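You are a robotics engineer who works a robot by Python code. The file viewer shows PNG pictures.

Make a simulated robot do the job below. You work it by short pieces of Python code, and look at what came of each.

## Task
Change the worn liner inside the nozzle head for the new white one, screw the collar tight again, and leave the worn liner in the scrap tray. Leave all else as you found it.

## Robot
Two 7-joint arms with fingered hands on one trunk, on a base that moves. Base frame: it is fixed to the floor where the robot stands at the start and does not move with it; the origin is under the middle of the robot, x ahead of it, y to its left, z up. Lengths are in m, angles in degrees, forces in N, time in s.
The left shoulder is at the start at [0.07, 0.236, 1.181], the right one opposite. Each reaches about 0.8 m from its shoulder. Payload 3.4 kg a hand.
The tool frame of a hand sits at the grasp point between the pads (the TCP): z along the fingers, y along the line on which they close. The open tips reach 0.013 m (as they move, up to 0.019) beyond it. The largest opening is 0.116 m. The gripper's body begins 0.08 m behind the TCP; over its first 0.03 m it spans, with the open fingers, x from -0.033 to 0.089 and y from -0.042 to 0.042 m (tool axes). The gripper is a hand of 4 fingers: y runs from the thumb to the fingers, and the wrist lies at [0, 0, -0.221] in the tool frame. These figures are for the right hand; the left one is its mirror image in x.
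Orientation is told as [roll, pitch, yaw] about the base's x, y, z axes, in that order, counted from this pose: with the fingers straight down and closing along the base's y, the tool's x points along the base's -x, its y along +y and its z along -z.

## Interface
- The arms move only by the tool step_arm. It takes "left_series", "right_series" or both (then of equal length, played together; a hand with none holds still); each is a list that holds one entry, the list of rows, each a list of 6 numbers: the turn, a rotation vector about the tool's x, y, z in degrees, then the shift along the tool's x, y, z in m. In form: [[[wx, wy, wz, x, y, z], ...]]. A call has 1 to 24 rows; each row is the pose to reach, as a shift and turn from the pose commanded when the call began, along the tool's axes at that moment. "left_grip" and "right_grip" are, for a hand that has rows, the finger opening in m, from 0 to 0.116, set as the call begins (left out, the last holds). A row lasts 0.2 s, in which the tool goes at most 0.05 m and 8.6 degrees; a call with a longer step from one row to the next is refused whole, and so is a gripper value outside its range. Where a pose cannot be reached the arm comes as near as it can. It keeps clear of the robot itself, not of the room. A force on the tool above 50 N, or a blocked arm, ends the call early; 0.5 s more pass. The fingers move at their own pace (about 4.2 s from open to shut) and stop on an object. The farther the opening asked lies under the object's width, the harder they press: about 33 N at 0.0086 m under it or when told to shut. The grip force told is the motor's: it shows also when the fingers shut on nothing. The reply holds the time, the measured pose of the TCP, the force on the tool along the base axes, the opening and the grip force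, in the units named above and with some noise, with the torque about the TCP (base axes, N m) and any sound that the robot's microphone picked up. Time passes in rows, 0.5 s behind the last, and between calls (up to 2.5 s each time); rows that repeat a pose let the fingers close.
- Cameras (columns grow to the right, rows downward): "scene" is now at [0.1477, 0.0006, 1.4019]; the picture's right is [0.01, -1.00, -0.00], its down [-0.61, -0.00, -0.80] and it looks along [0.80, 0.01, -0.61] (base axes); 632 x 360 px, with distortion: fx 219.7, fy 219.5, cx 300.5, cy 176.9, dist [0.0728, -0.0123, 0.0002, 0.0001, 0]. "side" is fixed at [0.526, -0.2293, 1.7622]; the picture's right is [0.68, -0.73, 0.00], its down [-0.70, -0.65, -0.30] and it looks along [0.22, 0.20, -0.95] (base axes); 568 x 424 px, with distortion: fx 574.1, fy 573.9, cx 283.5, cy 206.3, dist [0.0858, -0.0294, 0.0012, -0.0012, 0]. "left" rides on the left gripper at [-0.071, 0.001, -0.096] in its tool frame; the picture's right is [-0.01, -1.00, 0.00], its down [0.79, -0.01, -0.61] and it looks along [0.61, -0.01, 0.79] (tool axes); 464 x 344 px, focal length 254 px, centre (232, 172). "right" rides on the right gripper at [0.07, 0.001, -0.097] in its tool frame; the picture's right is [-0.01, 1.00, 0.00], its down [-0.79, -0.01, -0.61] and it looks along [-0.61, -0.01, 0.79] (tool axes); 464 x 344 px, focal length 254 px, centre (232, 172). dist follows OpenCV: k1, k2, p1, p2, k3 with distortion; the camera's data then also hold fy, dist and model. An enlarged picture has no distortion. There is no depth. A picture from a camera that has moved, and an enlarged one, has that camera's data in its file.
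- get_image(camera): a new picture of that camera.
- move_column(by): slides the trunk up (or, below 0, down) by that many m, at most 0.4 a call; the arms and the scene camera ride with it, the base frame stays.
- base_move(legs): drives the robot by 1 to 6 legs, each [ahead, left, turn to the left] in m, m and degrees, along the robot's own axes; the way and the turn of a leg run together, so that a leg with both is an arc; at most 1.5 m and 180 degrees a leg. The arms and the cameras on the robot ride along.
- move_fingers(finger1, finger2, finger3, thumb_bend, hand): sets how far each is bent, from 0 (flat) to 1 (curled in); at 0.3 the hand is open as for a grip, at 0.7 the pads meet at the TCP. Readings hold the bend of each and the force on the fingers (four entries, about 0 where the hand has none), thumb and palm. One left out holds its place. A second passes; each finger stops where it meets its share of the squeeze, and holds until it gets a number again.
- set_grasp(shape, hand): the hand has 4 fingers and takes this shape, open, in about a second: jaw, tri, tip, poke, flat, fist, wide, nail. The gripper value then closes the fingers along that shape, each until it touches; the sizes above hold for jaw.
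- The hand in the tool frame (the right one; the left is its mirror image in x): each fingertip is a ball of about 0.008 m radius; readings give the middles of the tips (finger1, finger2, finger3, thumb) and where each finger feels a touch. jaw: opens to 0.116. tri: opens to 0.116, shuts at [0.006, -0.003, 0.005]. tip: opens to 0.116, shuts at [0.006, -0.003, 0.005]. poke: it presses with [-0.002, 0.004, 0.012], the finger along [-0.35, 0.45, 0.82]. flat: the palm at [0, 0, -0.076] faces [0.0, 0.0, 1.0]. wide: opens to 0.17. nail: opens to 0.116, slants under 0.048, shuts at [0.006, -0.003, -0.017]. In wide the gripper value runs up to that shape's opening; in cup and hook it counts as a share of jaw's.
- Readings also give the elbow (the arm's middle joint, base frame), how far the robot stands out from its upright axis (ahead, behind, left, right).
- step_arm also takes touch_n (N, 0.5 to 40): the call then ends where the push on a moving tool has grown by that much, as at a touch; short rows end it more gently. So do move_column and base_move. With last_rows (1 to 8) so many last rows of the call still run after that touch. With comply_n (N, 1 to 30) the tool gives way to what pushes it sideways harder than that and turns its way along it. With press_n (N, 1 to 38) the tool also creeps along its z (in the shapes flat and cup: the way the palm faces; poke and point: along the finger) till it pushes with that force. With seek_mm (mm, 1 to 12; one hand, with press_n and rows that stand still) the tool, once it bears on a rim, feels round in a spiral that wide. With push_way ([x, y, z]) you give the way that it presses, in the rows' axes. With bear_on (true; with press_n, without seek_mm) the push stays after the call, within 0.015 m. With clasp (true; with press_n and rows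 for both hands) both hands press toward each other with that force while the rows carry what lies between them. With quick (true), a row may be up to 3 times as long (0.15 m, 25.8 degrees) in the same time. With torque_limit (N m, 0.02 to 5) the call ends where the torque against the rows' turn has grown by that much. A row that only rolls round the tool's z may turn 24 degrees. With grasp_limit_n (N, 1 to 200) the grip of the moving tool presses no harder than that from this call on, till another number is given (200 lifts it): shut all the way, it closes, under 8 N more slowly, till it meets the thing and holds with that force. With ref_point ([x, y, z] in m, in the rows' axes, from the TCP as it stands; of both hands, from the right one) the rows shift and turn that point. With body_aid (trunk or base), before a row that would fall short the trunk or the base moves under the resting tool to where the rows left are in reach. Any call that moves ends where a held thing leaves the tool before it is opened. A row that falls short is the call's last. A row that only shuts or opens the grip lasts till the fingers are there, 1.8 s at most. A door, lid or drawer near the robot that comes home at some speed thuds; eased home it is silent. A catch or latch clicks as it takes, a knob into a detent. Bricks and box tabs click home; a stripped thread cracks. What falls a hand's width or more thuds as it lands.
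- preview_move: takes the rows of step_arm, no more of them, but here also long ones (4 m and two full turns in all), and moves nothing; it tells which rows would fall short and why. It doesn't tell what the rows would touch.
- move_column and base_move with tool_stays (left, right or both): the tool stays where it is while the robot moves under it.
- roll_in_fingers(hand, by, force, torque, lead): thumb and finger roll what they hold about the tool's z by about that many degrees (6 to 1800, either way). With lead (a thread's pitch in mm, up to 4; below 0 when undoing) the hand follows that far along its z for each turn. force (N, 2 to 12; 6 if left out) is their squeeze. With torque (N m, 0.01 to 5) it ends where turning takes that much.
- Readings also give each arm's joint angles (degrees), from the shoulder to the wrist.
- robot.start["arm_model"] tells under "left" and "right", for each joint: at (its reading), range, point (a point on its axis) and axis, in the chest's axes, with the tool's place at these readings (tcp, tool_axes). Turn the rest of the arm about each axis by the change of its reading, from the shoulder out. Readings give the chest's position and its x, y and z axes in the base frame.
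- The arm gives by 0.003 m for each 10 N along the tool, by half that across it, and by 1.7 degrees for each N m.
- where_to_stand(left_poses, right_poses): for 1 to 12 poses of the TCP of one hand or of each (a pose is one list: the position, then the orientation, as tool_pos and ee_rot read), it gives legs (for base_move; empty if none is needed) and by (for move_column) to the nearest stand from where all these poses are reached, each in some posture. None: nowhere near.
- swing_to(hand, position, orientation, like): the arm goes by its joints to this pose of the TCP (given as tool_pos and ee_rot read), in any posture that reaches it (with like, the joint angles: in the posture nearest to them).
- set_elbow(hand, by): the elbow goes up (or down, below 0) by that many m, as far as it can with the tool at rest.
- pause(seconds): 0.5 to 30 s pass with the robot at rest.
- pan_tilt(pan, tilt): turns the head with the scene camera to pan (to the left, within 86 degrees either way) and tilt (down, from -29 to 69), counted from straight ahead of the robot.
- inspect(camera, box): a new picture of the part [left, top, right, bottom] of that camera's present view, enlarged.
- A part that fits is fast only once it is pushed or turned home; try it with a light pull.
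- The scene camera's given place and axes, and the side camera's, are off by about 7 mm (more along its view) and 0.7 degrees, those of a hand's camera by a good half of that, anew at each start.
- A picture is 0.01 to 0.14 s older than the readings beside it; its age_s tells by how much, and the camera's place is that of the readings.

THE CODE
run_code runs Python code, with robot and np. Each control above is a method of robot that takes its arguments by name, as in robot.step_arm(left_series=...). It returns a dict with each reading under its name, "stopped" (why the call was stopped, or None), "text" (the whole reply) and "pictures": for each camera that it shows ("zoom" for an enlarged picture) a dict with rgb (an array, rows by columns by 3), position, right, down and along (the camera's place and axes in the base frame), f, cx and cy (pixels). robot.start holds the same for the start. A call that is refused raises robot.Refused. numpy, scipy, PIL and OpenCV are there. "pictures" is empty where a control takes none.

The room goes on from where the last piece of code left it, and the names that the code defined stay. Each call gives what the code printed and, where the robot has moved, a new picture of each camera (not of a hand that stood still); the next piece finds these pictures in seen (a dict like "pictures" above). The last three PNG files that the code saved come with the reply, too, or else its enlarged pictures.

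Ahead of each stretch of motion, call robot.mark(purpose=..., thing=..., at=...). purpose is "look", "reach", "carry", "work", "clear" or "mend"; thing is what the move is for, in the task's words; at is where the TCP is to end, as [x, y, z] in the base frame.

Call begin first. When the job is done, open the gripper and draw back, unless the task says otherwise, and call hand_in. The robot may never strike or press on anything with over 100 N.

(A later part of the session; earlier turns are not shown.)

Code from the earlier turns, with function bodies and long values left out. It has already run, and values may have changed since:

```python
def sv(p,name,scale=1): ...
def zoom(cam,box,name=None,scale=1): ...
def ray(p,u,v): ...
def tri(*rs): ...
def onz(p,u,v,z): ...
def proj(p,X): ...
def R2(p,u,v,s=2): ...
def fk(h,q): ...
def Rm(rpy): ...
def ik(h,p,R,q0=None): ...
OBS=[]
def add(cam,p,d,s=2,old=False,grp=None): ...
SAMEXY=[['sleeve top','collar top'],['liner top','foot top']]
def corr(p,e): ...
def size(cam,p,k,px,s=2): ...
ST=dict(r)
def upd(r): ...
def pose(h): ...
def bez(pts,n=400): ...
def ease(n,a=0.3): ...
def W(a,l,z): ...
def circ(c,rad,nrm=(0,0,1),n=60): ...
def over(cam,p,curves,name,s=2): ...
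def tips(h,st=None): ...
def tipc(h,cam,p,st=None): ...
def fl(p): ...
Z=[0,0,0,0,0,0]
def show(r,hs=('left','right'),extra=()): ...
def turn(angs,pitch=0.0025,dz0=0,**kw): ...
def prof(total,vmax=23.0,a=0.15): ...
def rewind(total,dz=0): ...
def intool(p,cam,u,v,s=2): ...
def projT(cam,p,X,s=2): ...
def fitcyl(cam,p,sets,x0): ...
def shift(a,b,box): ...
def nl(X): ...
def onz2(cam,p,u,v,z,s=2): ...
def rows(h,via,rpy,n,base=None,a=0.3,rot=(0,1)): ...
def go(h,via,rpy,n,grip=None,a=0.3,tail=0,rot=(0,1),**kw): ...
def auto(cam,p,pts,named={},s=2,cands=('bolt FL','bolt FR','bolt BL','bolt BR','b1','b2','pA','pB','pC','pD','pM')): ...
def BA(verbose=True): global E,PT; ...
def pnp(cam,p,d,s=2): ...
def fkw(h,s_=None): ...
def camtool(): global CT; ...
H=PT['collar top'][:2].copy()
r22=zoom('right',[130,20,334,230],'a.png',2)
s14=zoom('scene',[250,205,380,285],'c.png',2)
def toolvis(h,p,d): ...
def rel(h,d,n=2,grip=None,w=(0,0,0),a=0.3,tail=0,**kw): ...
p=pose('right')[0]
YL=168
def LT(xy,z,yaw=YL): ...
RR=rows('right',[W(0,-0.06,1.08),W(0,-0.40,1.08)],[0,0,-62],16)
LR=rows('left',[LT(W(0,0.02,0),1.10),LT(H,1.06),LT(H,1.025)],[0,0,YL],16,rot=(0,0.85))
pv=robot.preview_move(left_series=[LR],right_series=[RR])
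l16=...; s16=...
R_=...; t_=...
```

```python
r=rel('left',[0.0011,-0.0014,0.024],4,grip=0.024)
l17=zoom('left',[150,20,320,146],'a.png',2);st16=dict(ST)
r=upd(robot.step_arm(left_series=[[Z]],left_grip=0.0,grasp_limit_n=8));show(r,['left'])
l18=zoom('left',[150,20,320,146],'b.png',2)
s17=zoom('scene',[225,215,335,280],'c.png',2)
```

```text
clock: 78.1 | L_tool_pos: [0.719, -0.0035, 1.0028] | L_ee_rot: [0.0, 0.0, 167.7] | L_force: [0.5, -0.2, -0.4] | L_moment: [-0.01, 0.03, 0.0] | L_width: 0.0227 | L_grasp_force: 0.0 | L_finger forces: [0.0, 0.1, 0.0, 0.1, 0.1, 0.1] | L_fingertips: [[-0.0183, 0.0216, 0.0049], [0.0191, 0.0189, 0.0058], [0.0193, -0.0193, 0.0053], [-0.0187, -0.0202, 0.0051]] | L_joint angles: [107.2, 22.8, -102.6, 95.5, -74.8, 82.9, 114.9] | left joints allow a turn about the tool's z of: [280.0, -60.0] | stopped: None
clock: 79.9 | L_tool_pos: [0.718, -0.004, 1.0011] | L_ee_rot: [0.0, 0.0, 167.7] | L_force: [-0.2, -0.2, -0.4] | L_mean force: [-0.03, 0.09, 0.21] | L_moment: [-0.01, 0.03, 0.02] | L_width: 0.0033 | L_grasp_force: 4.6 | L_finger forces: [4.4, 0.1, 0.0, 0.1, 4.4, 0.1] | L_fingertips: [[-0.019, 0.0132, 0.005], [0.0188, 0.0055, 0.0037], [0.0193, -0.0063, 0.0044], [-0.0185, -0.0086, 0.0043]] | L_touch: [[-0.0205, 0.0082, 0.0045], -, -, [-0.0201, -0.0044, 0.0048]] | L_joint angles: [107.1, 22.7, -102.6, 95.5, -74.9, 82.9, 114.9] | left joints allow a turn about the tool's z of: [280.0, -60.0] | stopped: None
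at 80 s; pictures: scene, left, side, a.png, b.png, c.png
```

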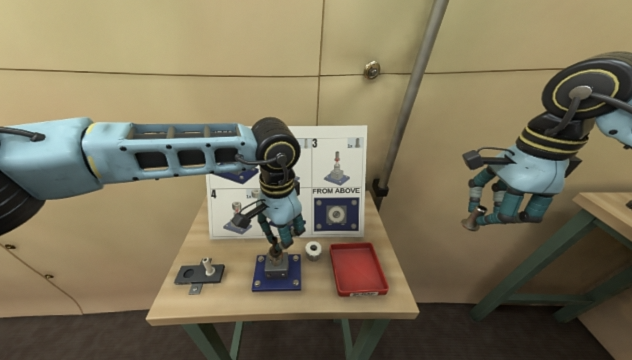

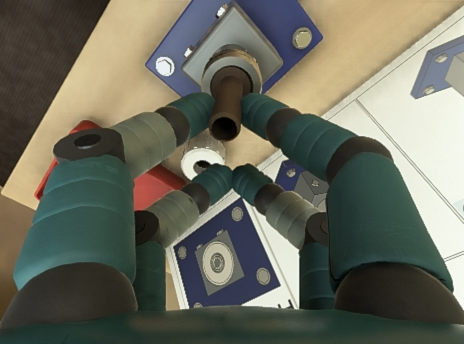

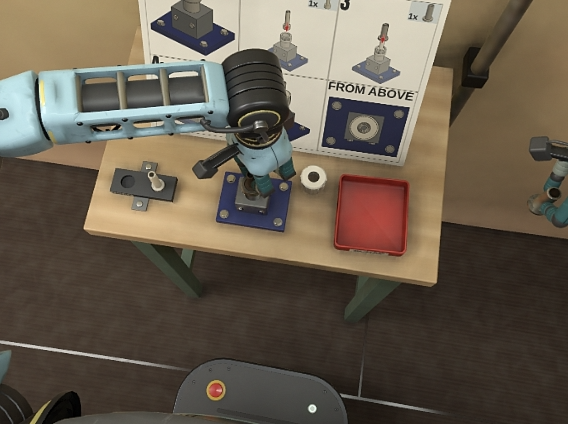

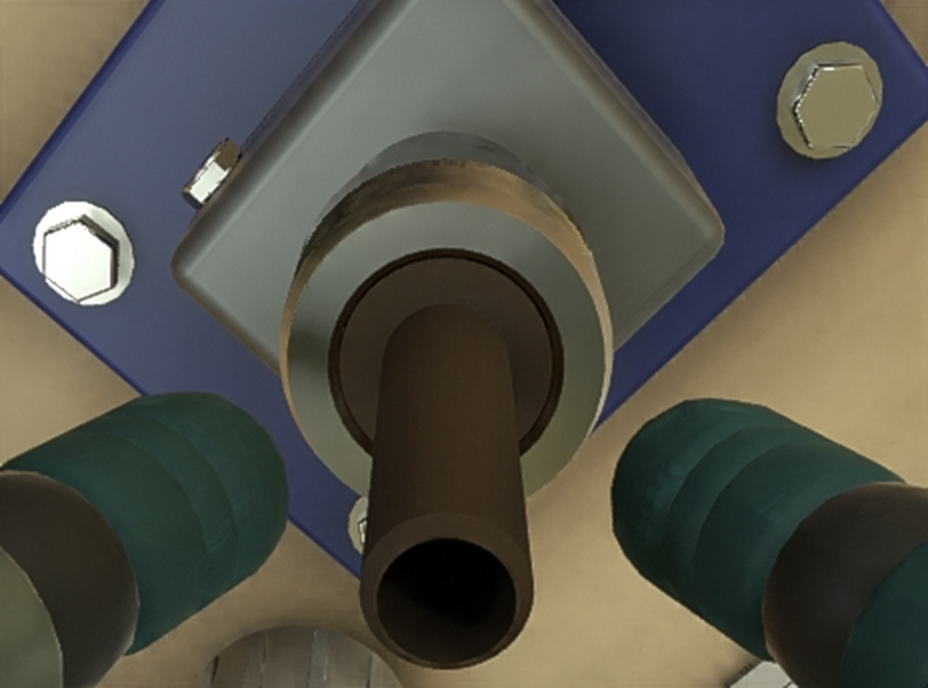

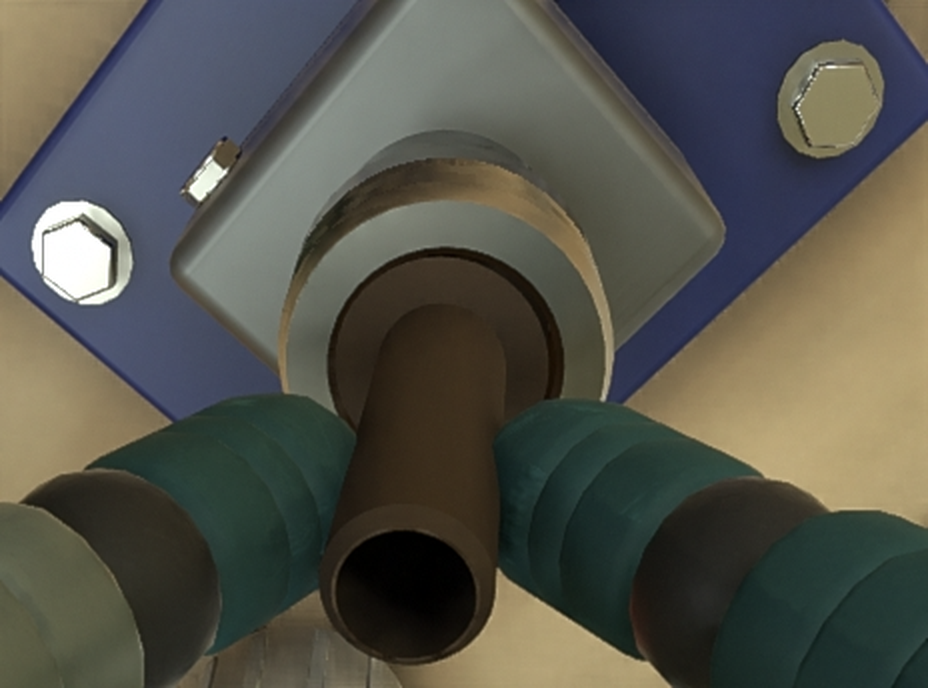

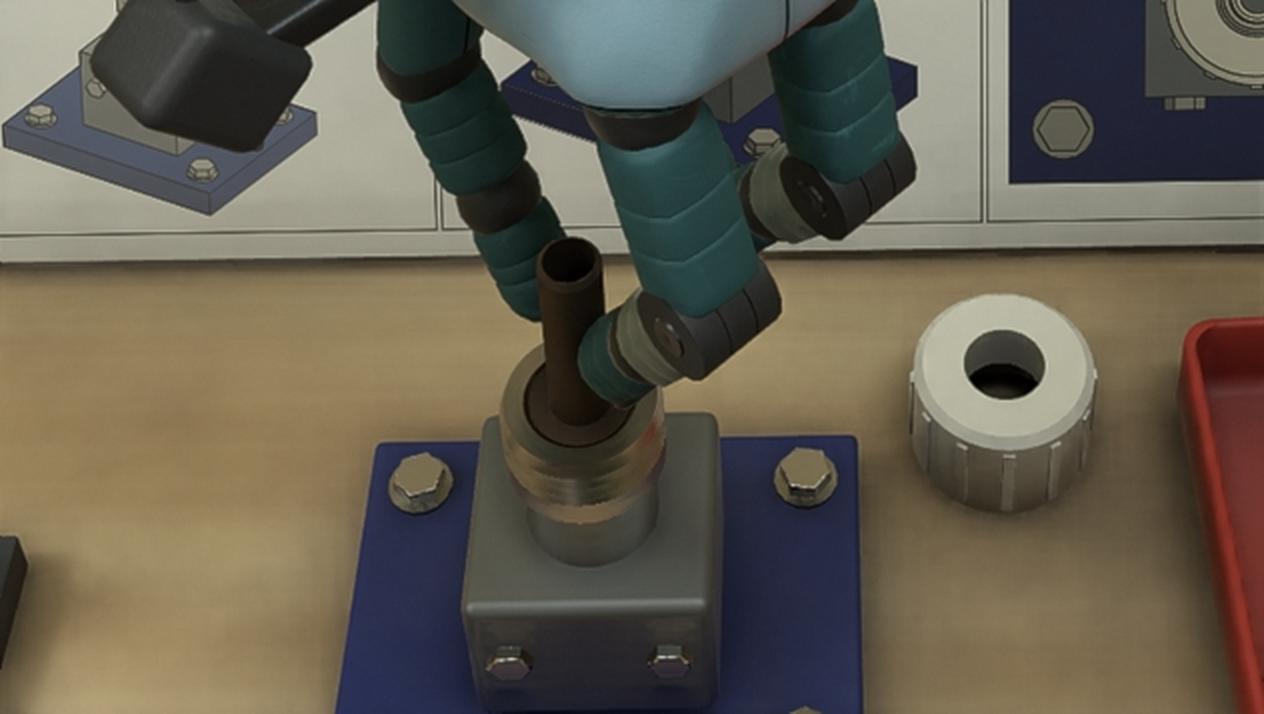

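```python
st17=dict(ST)
p=pose('left')[0]
robot.mark(purpose='carry',thing='worn liner',at=fl(p+[0,0,0.024]))
r=rel('left',[0,-0.0003,-0.024],5,touch_n=4)
l19=zoom('left',[150,20,320,146],'b.png',2)
s18=zoom('scene',[225,215,335,280],'c.png',2)
```

```text
clock: 81.5 | L_tool_pos: [0.7199, -0.0043, 1.0263] | L_ee_rot: [0.0, 0.0, 167.7] | L_force: [0.3, -0.1, -0.2] | L_moment: [-0.03, 0.01, 0.01] | L_width: 0.0026 | L_grasp_force: 7.0 | L_finger forces: [7.0, 0.0, 0.0, 0.0, 7.2, 0.0] | L_fingertips: [[-0.019, 0.0132, 0.005], [0.0189, 0.0056, 0.0035], [0.0185, -0.0059, 0.0032], [-0.0185, -0.0086, 0.0043]] | L_touch: [[-0.0208, 0.0081, 0.0056], -, -, [-0.0205, -0.0039, 0.0045]] | L_joint angles: [109.1, 22.8, -100.8, 94.5, -72.8, 85.5, 114.2] | left joints allow a turn about the tool's z of: [280.0, -60.0] | stopped: None
at 82 s; pictures: scene, left, side, b.png, c.png
```

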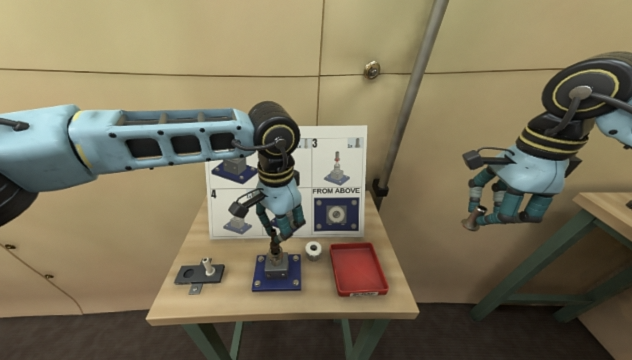

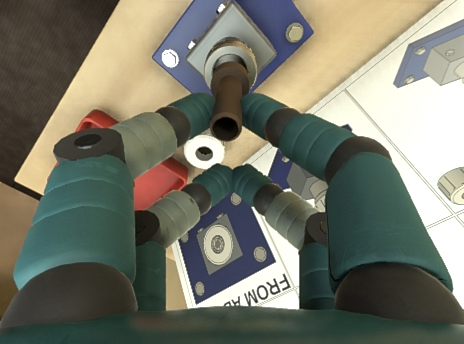

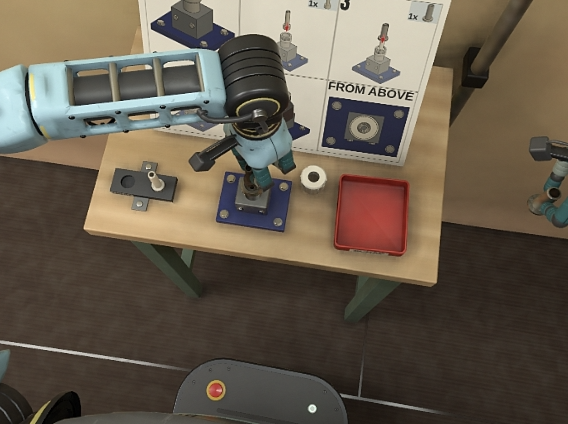

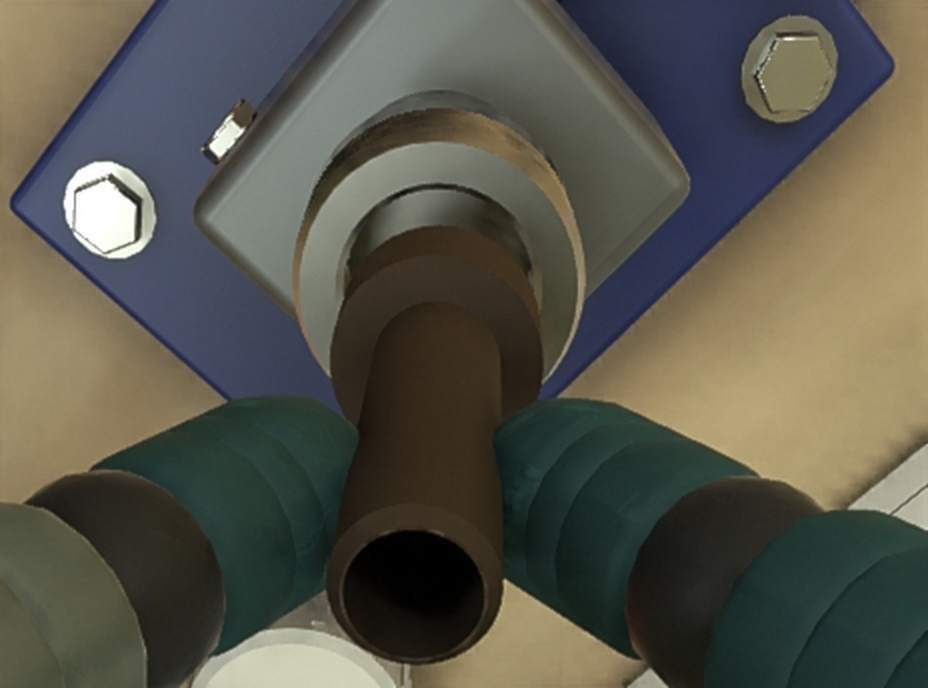

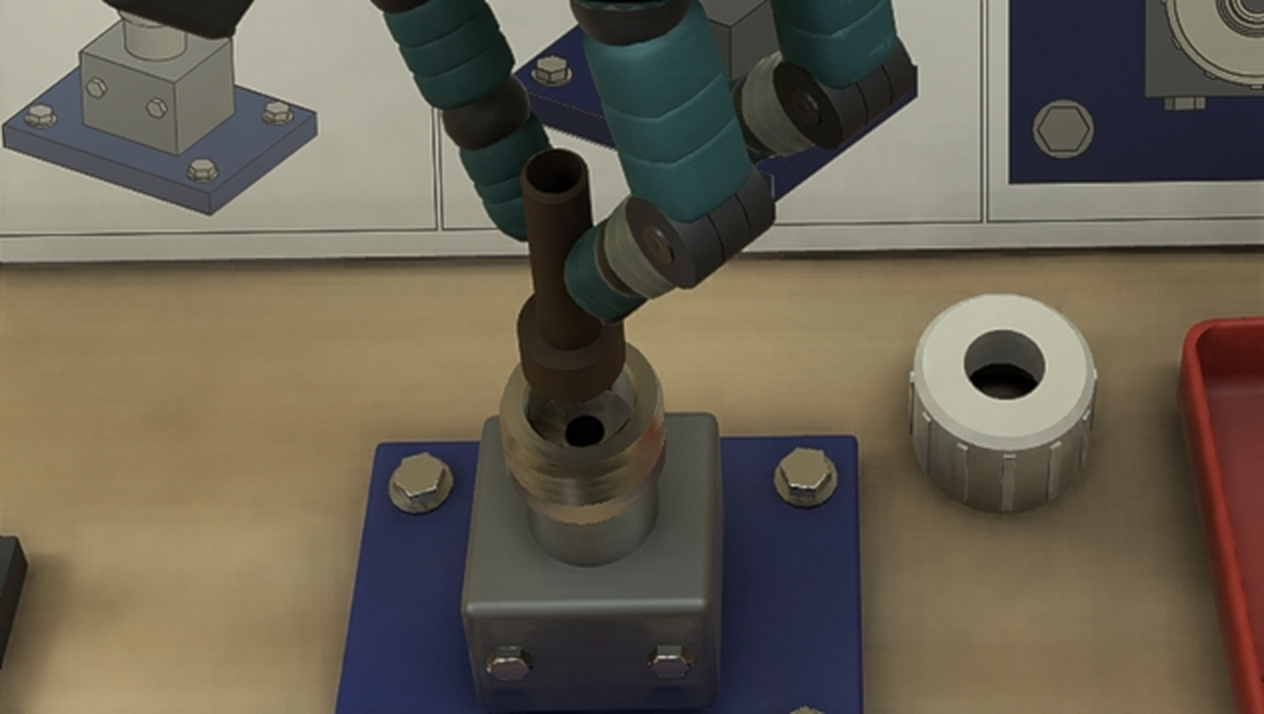

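```python
st18=dict(ST)
TP=W(-0.003,-0.182,0)
robot.mark(purpose='carry',thing='worn liner',at=fl(LT(TP,0.926)))
via=[LT(W(0,-0.02,0),1.042),LT(TP,1.042),LT(TP,0.935)]
pv=robot.preview_move(left_series=[rows('left',via,[0,0,YL],12)]);print(pv['text'])
if pv['text'].startswith('every row'):
    r=go('left',via,[0,0,YL],12)
    l20=zoom('left',[150,20,320,146],'a.png',2)
    if r['stopped'] is None:
        r=rel('left',[0,0,0.014],7,a=0.1,touch_n=1.8)
    l21=zoom('left',[150,20,320,146],'b.png',2)
    s19=zoom('scene',[245,205,405,305],'c.png',2)
```

```text
every row is in reach
left fingertips at the last pose, as now bent (base frame): [[0.795, -0.165, 0.929], [0.834, -0.165, 0.931], [0.836, -0.153, 0.931], [0.8, -0.142, 0.929]]
clock: 84.5 | L_tool_pos: [0.8166, -0.156, 0.9327] | L_ee_rot: [-0.1, 0.2, 168.3] | L_force: [0.5, -0.2, 0.2] | L_moment: [0.0, 0.03, -0.04] | L_width: 0.0032 | L_grasp_force: 7.8 | L_finger forces: [7.9, 0.0, 0.0, 0.0, 7.9, 0.1] | L_fingertips: [[-0.019, 0.0132, 0.005], [0.0189, 0.0056, 0.0035], [0.0185, -0.0059, 0.0032], [-0.0185, -0.0086, 0.0043]] | L_touch: [[-0.0207, 0.0081, 0.0035], -, -, [-0.0204, -0.0035, 0.0044]] | L_joint angles: [96.6, -15.5, -104.9, 57.3, -75.6, 79.4, 116.0] | left joints allow a turn about the tool's z of: [280.0, -60.0] | stopped: None
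clock: 86.2 | L_tool_pos: [0.8165, -0.1546, 0.9269] | L_ee_rot: [-0.1, 0.1, 168.3] | L_force: [0.4, 0.0, 0.7] | L_moment: [0.0, 0.05, -0.03] | L_width: 0.0032 | L_grasp_force: 7.9 | L_finger forces: [8.6, 0.1, 0.0, 0.0, 9.0, 0.0] | L_fingertips: [[-0.0188, 0.0143, 0.0043], [0.0189, 0.0056, 0.0035], [0.0185, -0.0059, 0.0032], [-0.0185, -0.0086, 0.0043]] | L_touch: [[-0.0213, 0.0088, 0.0037], -, -, [-0.0195, -0.004, 0.0059]] | L_joint angles: [95.7, -15.8, -105.4, 56.6, -76.0, 78.9, 115.6] | left joints allow a turn about the tool's z of: [280.0, -60.0] | stopped in row 6 (left hand): the force on the tool changed by as much as was asked; the commanded pose now lies on the row's line, as far along as the tool got | stopped: stopped in row 6 (left hand): the force on the tool changed by as much as was asked; the commanded pose now lies on the row's line, as far along as the tool got
at 86 s; pictures: scene, left, side, a.png, b.png, c.png
```

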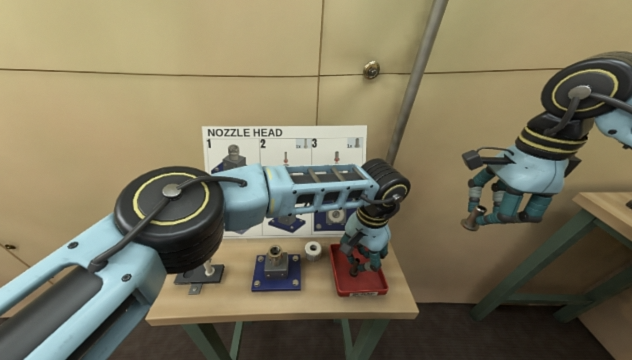

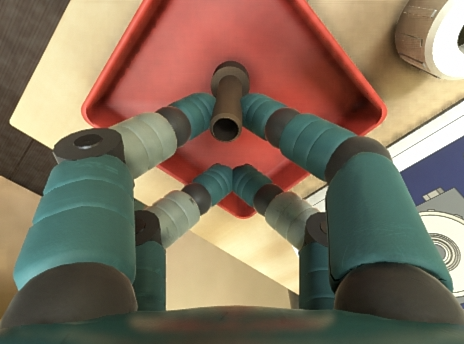

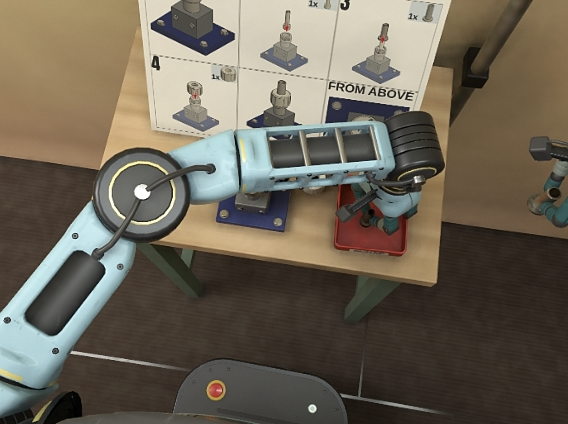

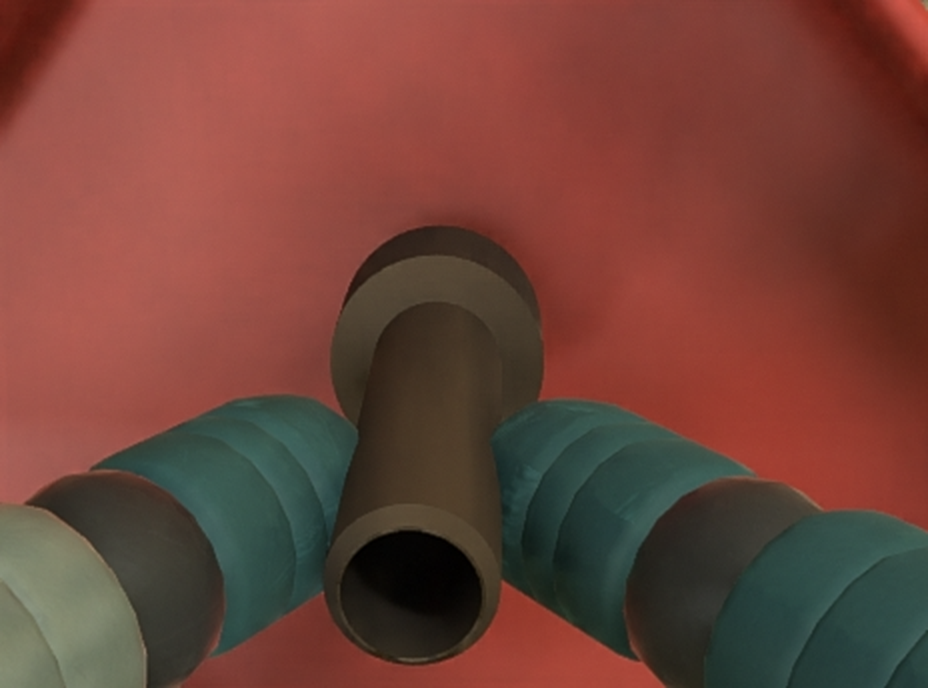

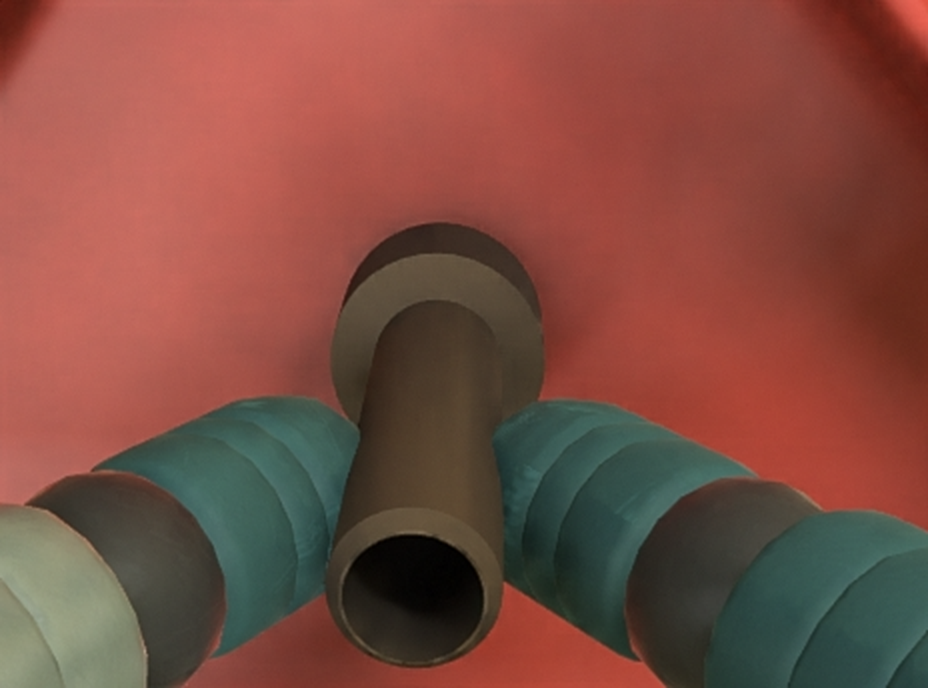

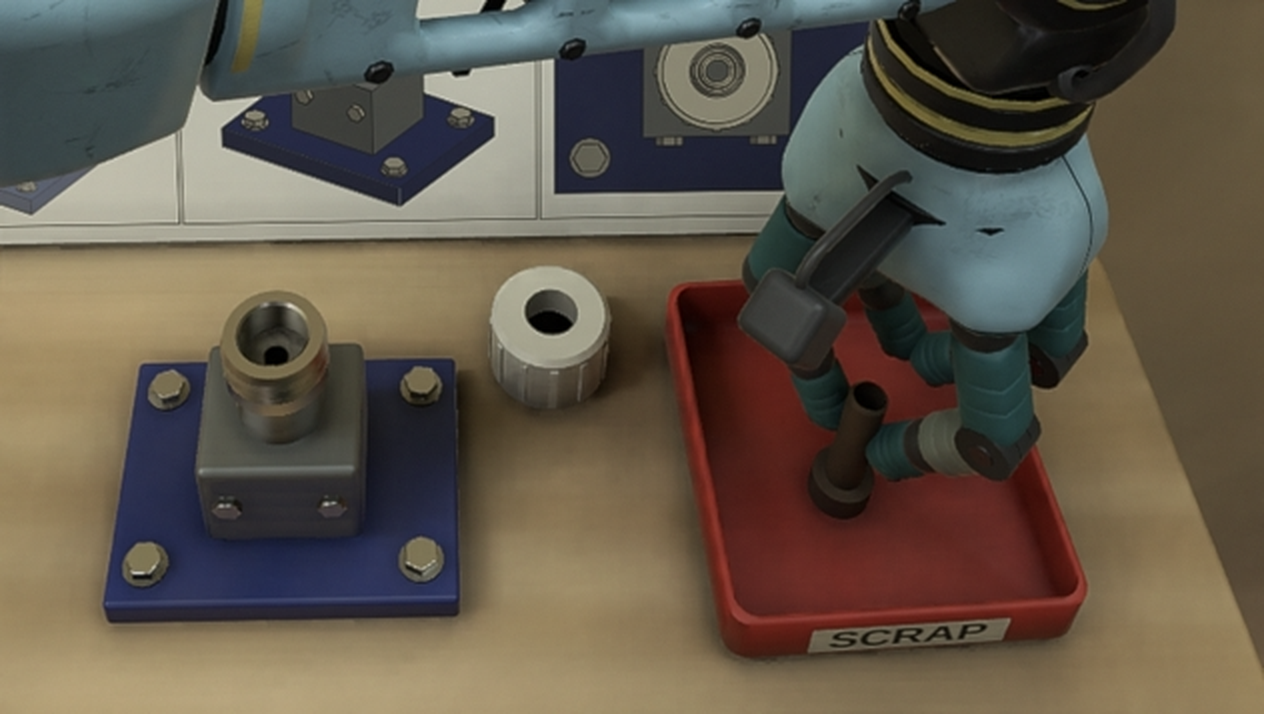

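```python
NL=PT['liner top'].copy()
p=pose('left')[0]
LR=[Z]+rows('left',[p+[0,0,0.10],LT(H,1.035),LT(NL,1.025),LT(NL,0.955)],[0,0,YL],17)
robot.mark(purpose='reach',thing='new white liner',at=fl(LT(NL,0.930)))
r=upd(robot.step_arm(left_series=[LR],left_grip=0.030));show(r,['left'])
l22=zoom('left',[110,0,370,193],'a.png',2)
s20=zoom('scene',[150,235,260,304],'b.png',2)
s21=zoom('scene',[245,205,405,305],'c.png',2)
```

```text
clock: 91.0 | L_tool_pos: [0.6295, 0.1241, 0.9547] | L_ee_rot: [0.1, -0.1, 167.9] | L_force: [0.0, 0.4, 0.2] | L_moment: [-0.01, 0.02, -0.05] | L_width: 0.0289 | L_grasp_force: 0.1 | L_finger forces: [0.1, 0.0, 0.0, 0.0, 0.1, 0.0] | L_fingertips: [[-0.019, 0.023, 0.0048], [0.0193, 0.0232, 0.0052], [0.0182, -0.0223, 0.0054], [-0.0192, -0.0224, 0.005]] | L_joint angles: [104.6, 51.1, -107.8, 109.7, -83.5, 80.9, 101.5] | left joints allow a turn about the tool's z of: [270.0, -70.0] | stopped: None
at 91 s; pictures: scene, left, side, a.png, b.png, c.png
```

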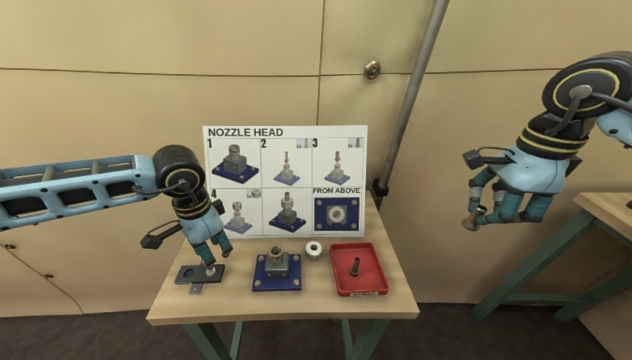

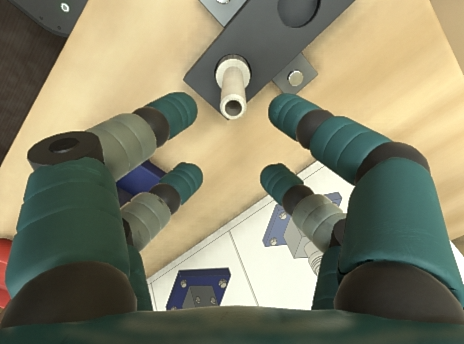

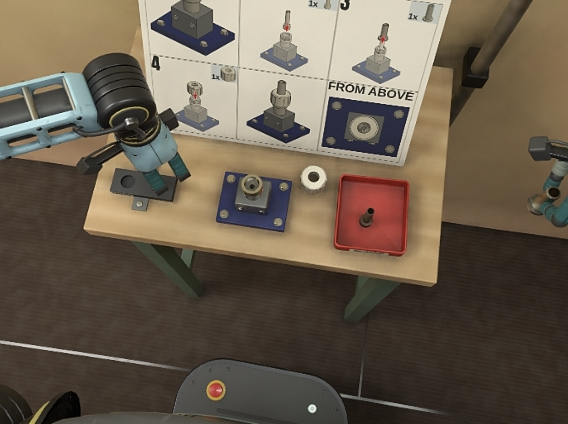

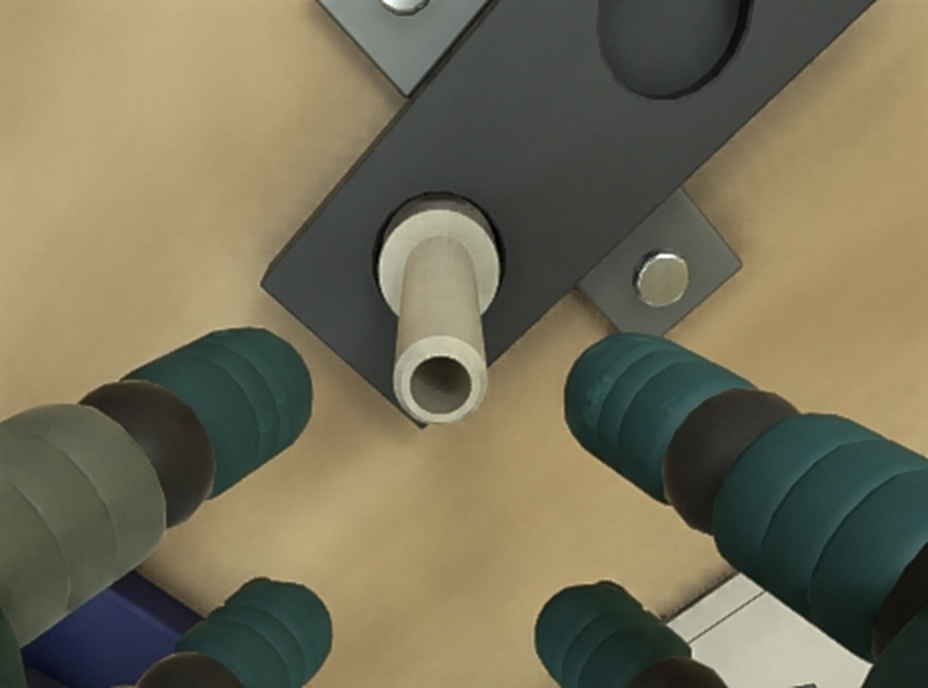

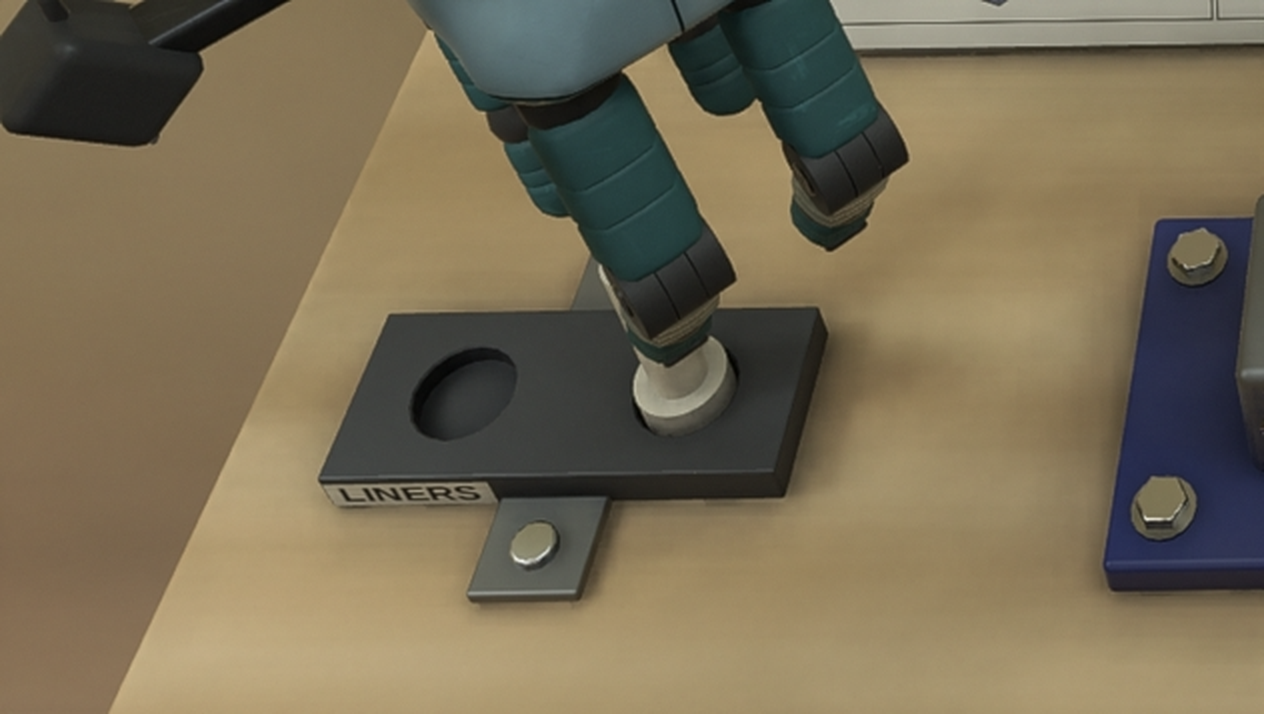

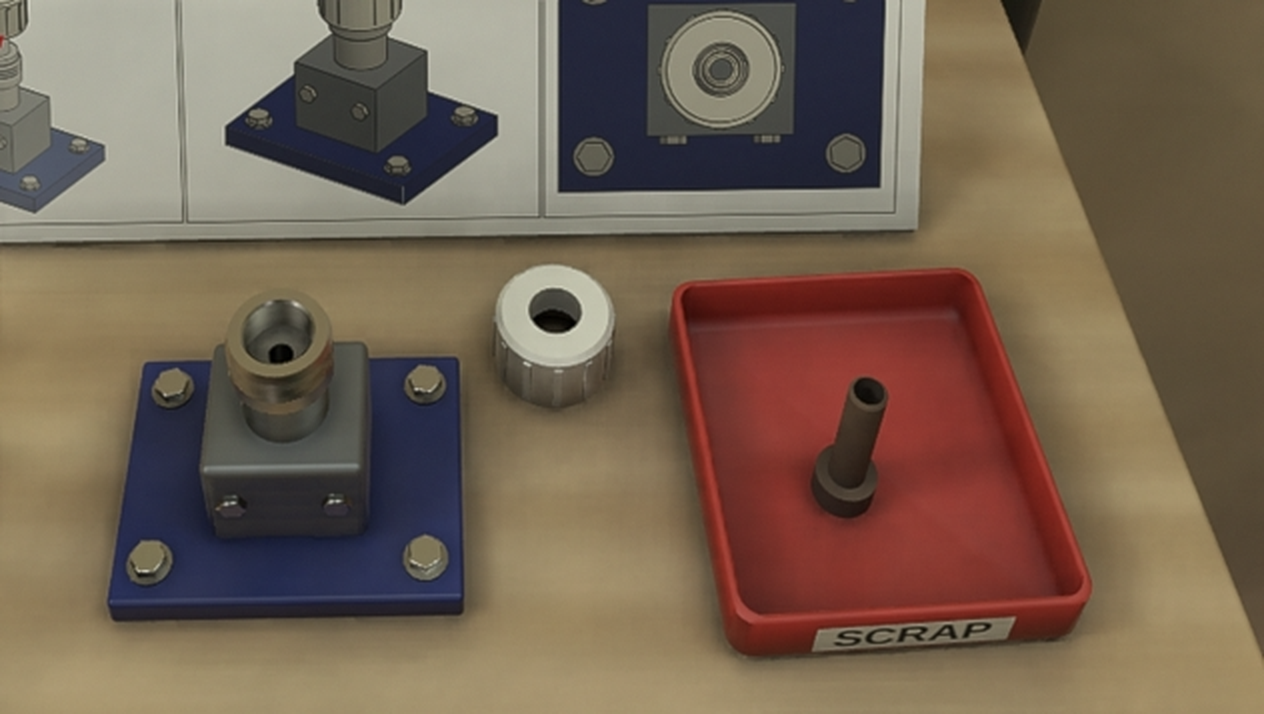

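```python
st19=dict(ST)
t_,R_=toolvis('left',l22,{'b1':(663,281),'c2':(261,287),'c1':(423,429),'liner top':(441,385),'foot top':(439,268)})
print(R_.T@(PT['liner top']-t_), R_.T@(PT['foot top']-t_))
for uv in[(312,392),(565,397)]:
    o,d=intool(l22,'left',*uv);print(o+d*(-0.019-o[0])/d[0])
t_,R_=toolvis('left',l17,{'bolt FR':(78,262),'bolt BL':(837,105),'worn top':(446,599),'seat':(446,362)})
print(R_.T@(PT['worn top']-t_), R_.T@(PT['seat']-t_))
for uv in[(288,490),(612,497)]:
    o,d=intool(l17,'left',*uv);print(o+d*(-0.019-o[0])/d[0])
```

```text
vis tcp [0.6285 0.1258 0.9552] [  0.15  -0.22 167.84] read [0.6295, 0.1241, 0.9547] [0.1, -0.1, 167.9] g [ 0.3  0.5 -0.6] res [array([ 0.2, -1.4]), array([-0.4, -2.1]), array([-0.6, -0. ]), array([-0. , -0.1]), array([0.9, 3.9])]
[-0.01693508  0.00098575  0.01205194] [-0.0168949   0.00091004  0.05873376]
[-0.019       0.01643308  0.00474199]
[-0.019      -0.01368141  0.00414058]
vis tcp [ 0.7181 -0.0022  1.0023] [  0.03  -0.15 167.74] read [0.6295, 0.1241, 0.9547] [0.1, -0.1, 167.9] g [-1.1  0.1 -0.1] res [array([ 0. , -0.8]), array([-0.1, -0.4]), array([ 0.2, -1. ]), array([-0.1,  2.5])]
[-0.01898505  0.00182048 -0.01244966] [-0.01896763  0.00184784  0.03413308]
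[-0.019       0.01414766  0.00495182]
[-0.019      -0.01107199  0.00433597]
at 91 s; pictures: none, as the robot has not moved
```

```python
r=rel('left',[0.0001,-0.0017,0.026],4,grip=0.022)
l23=zoom('left',[150,20,320,160],'a.png',2);st20=dict(ST)
r=upd(robot.step_arm(left_series=[[Z]],left_grip=0.0,grasp_limit_n=8));show(r,['left'])
l24=zoom('left',[150,20,320,160],'b.png',2)
```

```text
clock: 92.2 | L_tool_pos: [0.6295, 0.1267, 0.9287] | L_ee_rot: [0.1, -0.2, 167.9] | L_force: [0.4, 0.5, 0.7] | L_moment: [0.0, -0.01, 0.02] | L_width: 0.0219 | L_grasp_force: 0.0 | L_finger forces: [0.0, 0.0, 0.1, 0.0, 0.0, 0.0] | L_fingertips: [[-0.019, 0.0186, 0.0047], [0.0196, 0.0178, 0.0048], [0.0183, -0.0188, 0.0049], [-0.0192, -0.0196, 0.0045]] | L_joint angles: [101.7, 50.9, -109.2, 109.0, -86.2, 78.2, 101.4] | left joints allow a turn about the tool's z of: [270.0, -70.0] | stopped: None
clock: 94.0 | L_tool_pos: [0.6295, 0.1265, 0.9287] | L_ee_rot: [0.1, -0.1, 167.9] | L_force: [0.2, 0.5, -0.5] | L_mean force: [0.12, 0.0, 0.14] | L_moment: [0.0, 0.01, 0.02] | L_width: 0.0024 | L_grasp_force: 4.1 | L_finger forces: [4.6, 0.1, 0.0, 0.0, 4.4, 0.0] | L_fingertips: [[-0.019, 0.0134, 0.0049], [0.0188, 0.0062, 0.0045], [0.0194, -0.007, 0.0034], [-0.0187, -0.0108, 0.0048]] | L_touch: [[-0.0181, 0.0069, 0.0051], -, -, [-0.0167, -0.0048, 0.0054]] | L_joint angles: [101.8, 50.9, -109.2, 109.1, -86.2, 78.2, 101.4] | left joints allow a turn about the tool's z of: [270.0, -70.0] | stopped: None
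at 94 s; pictures: scene, left, side, a.png, b.png
```

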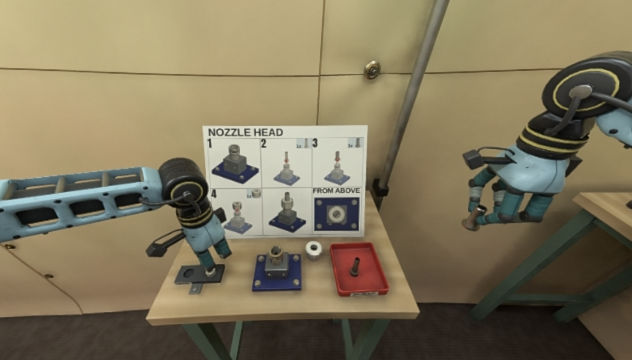

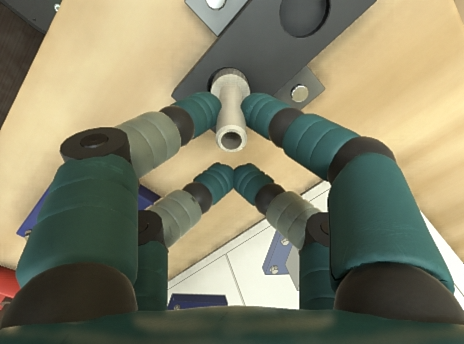

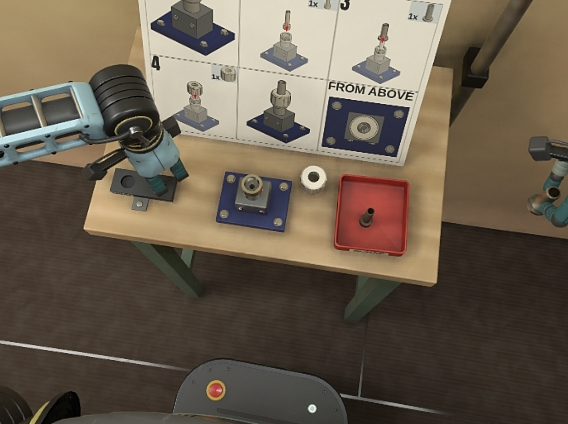

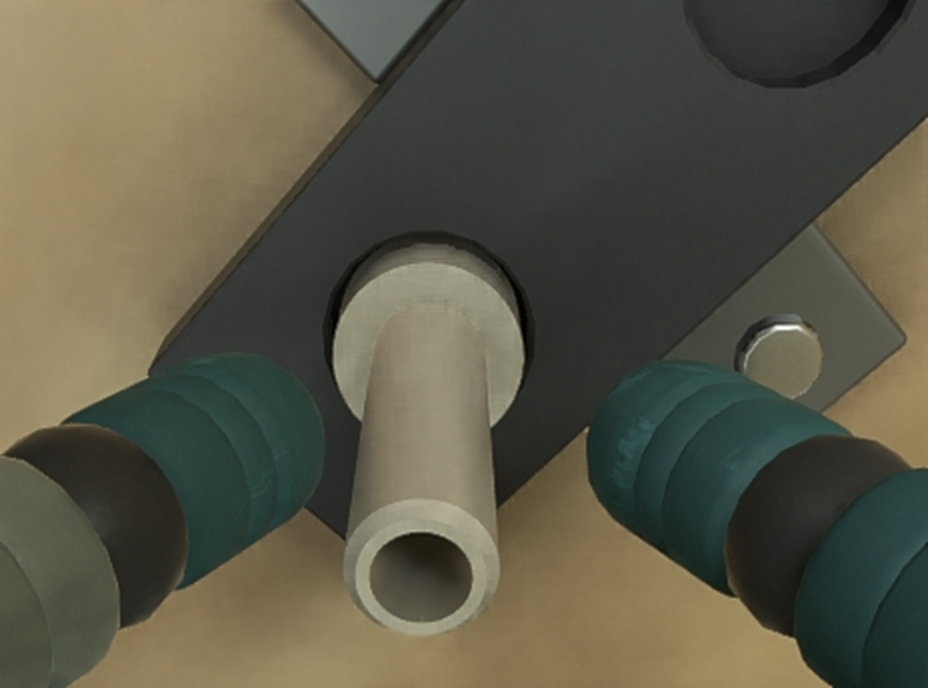

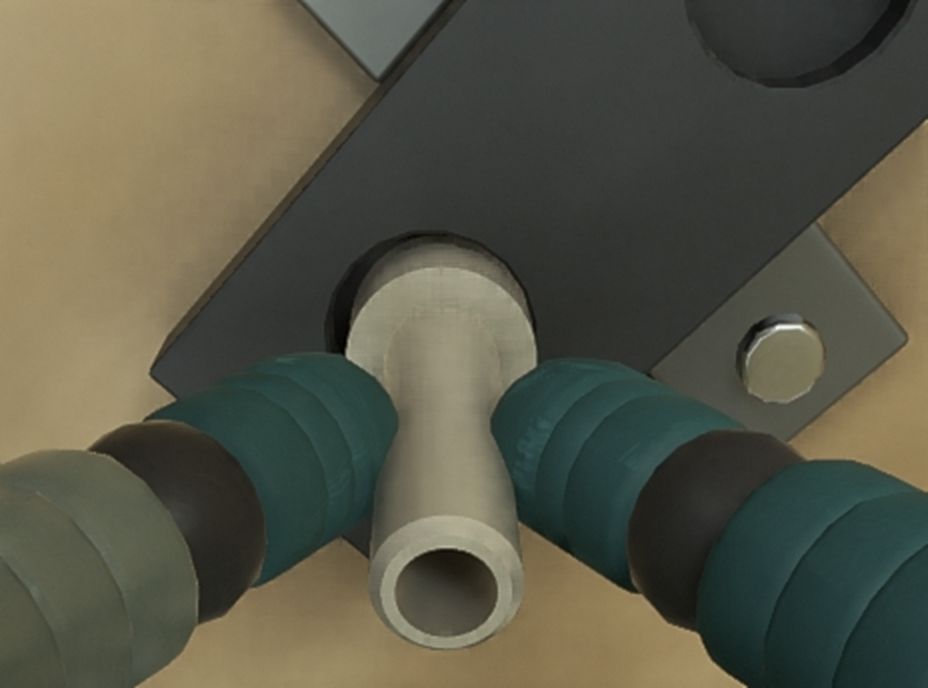

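```python
st21=dict(ST)
p=pose('left')[0]
Rl=Rm([0,0,YL]);off=Rl@[-0.0168,0.0012,0]
tg=np.r_[H,1.021]-off
robot.mark(purpose='carry',thing='new white liner',at=fl([tg[0],tg[1],1.0]))
r=go('left',[[p[0],p[1],1.05],[tg[0],tg[1],1.05],tg],[0,0,YL],14)
l25=zoom('left',[150,20,320,160],'a.png',2)
s22=zoom('scene',[235,220,325,271],'b.png',2)
d6=zoom('side',[210,150,300,220],'c.png',2)
```

```text
clock: 97.2 | L_tool_pos: [0.7167, -0.0027, 1.0214] | L_ee_rot: [0.0, -0.2, 167.9] | L_force: [-0.5, -0.5, -0.8] | L_moment: [0.01, -0.01, 0.02] | L_width: 0.0029 | L_grasp_force: 7.8 | L_finger forces: [8.8, 0.0, 0.1, 0.0, 8.7, 0.1] | L_fingertips: [[-0.0187, 0.0123, 0.005], [0.0182, 0.0048, 0.004], [0.019, -0.0058, 0.0043], [-0.0187, -0.0106, 0.005]] | L_touch: [[-0.0179, 0.0066, 0.0048], -, -, [-0.0166, -0.0053, 0.0047]] | L_joint angles: [107.8, 23.3, -100.1, 95.2, -74.0, 85.9, 114.7] | left joints allow a turn about the tool's z of: [280.0, -60.0] | stopped: None
at 97 s; pictures: scene, left, side, a.png, b.png, c.png
```

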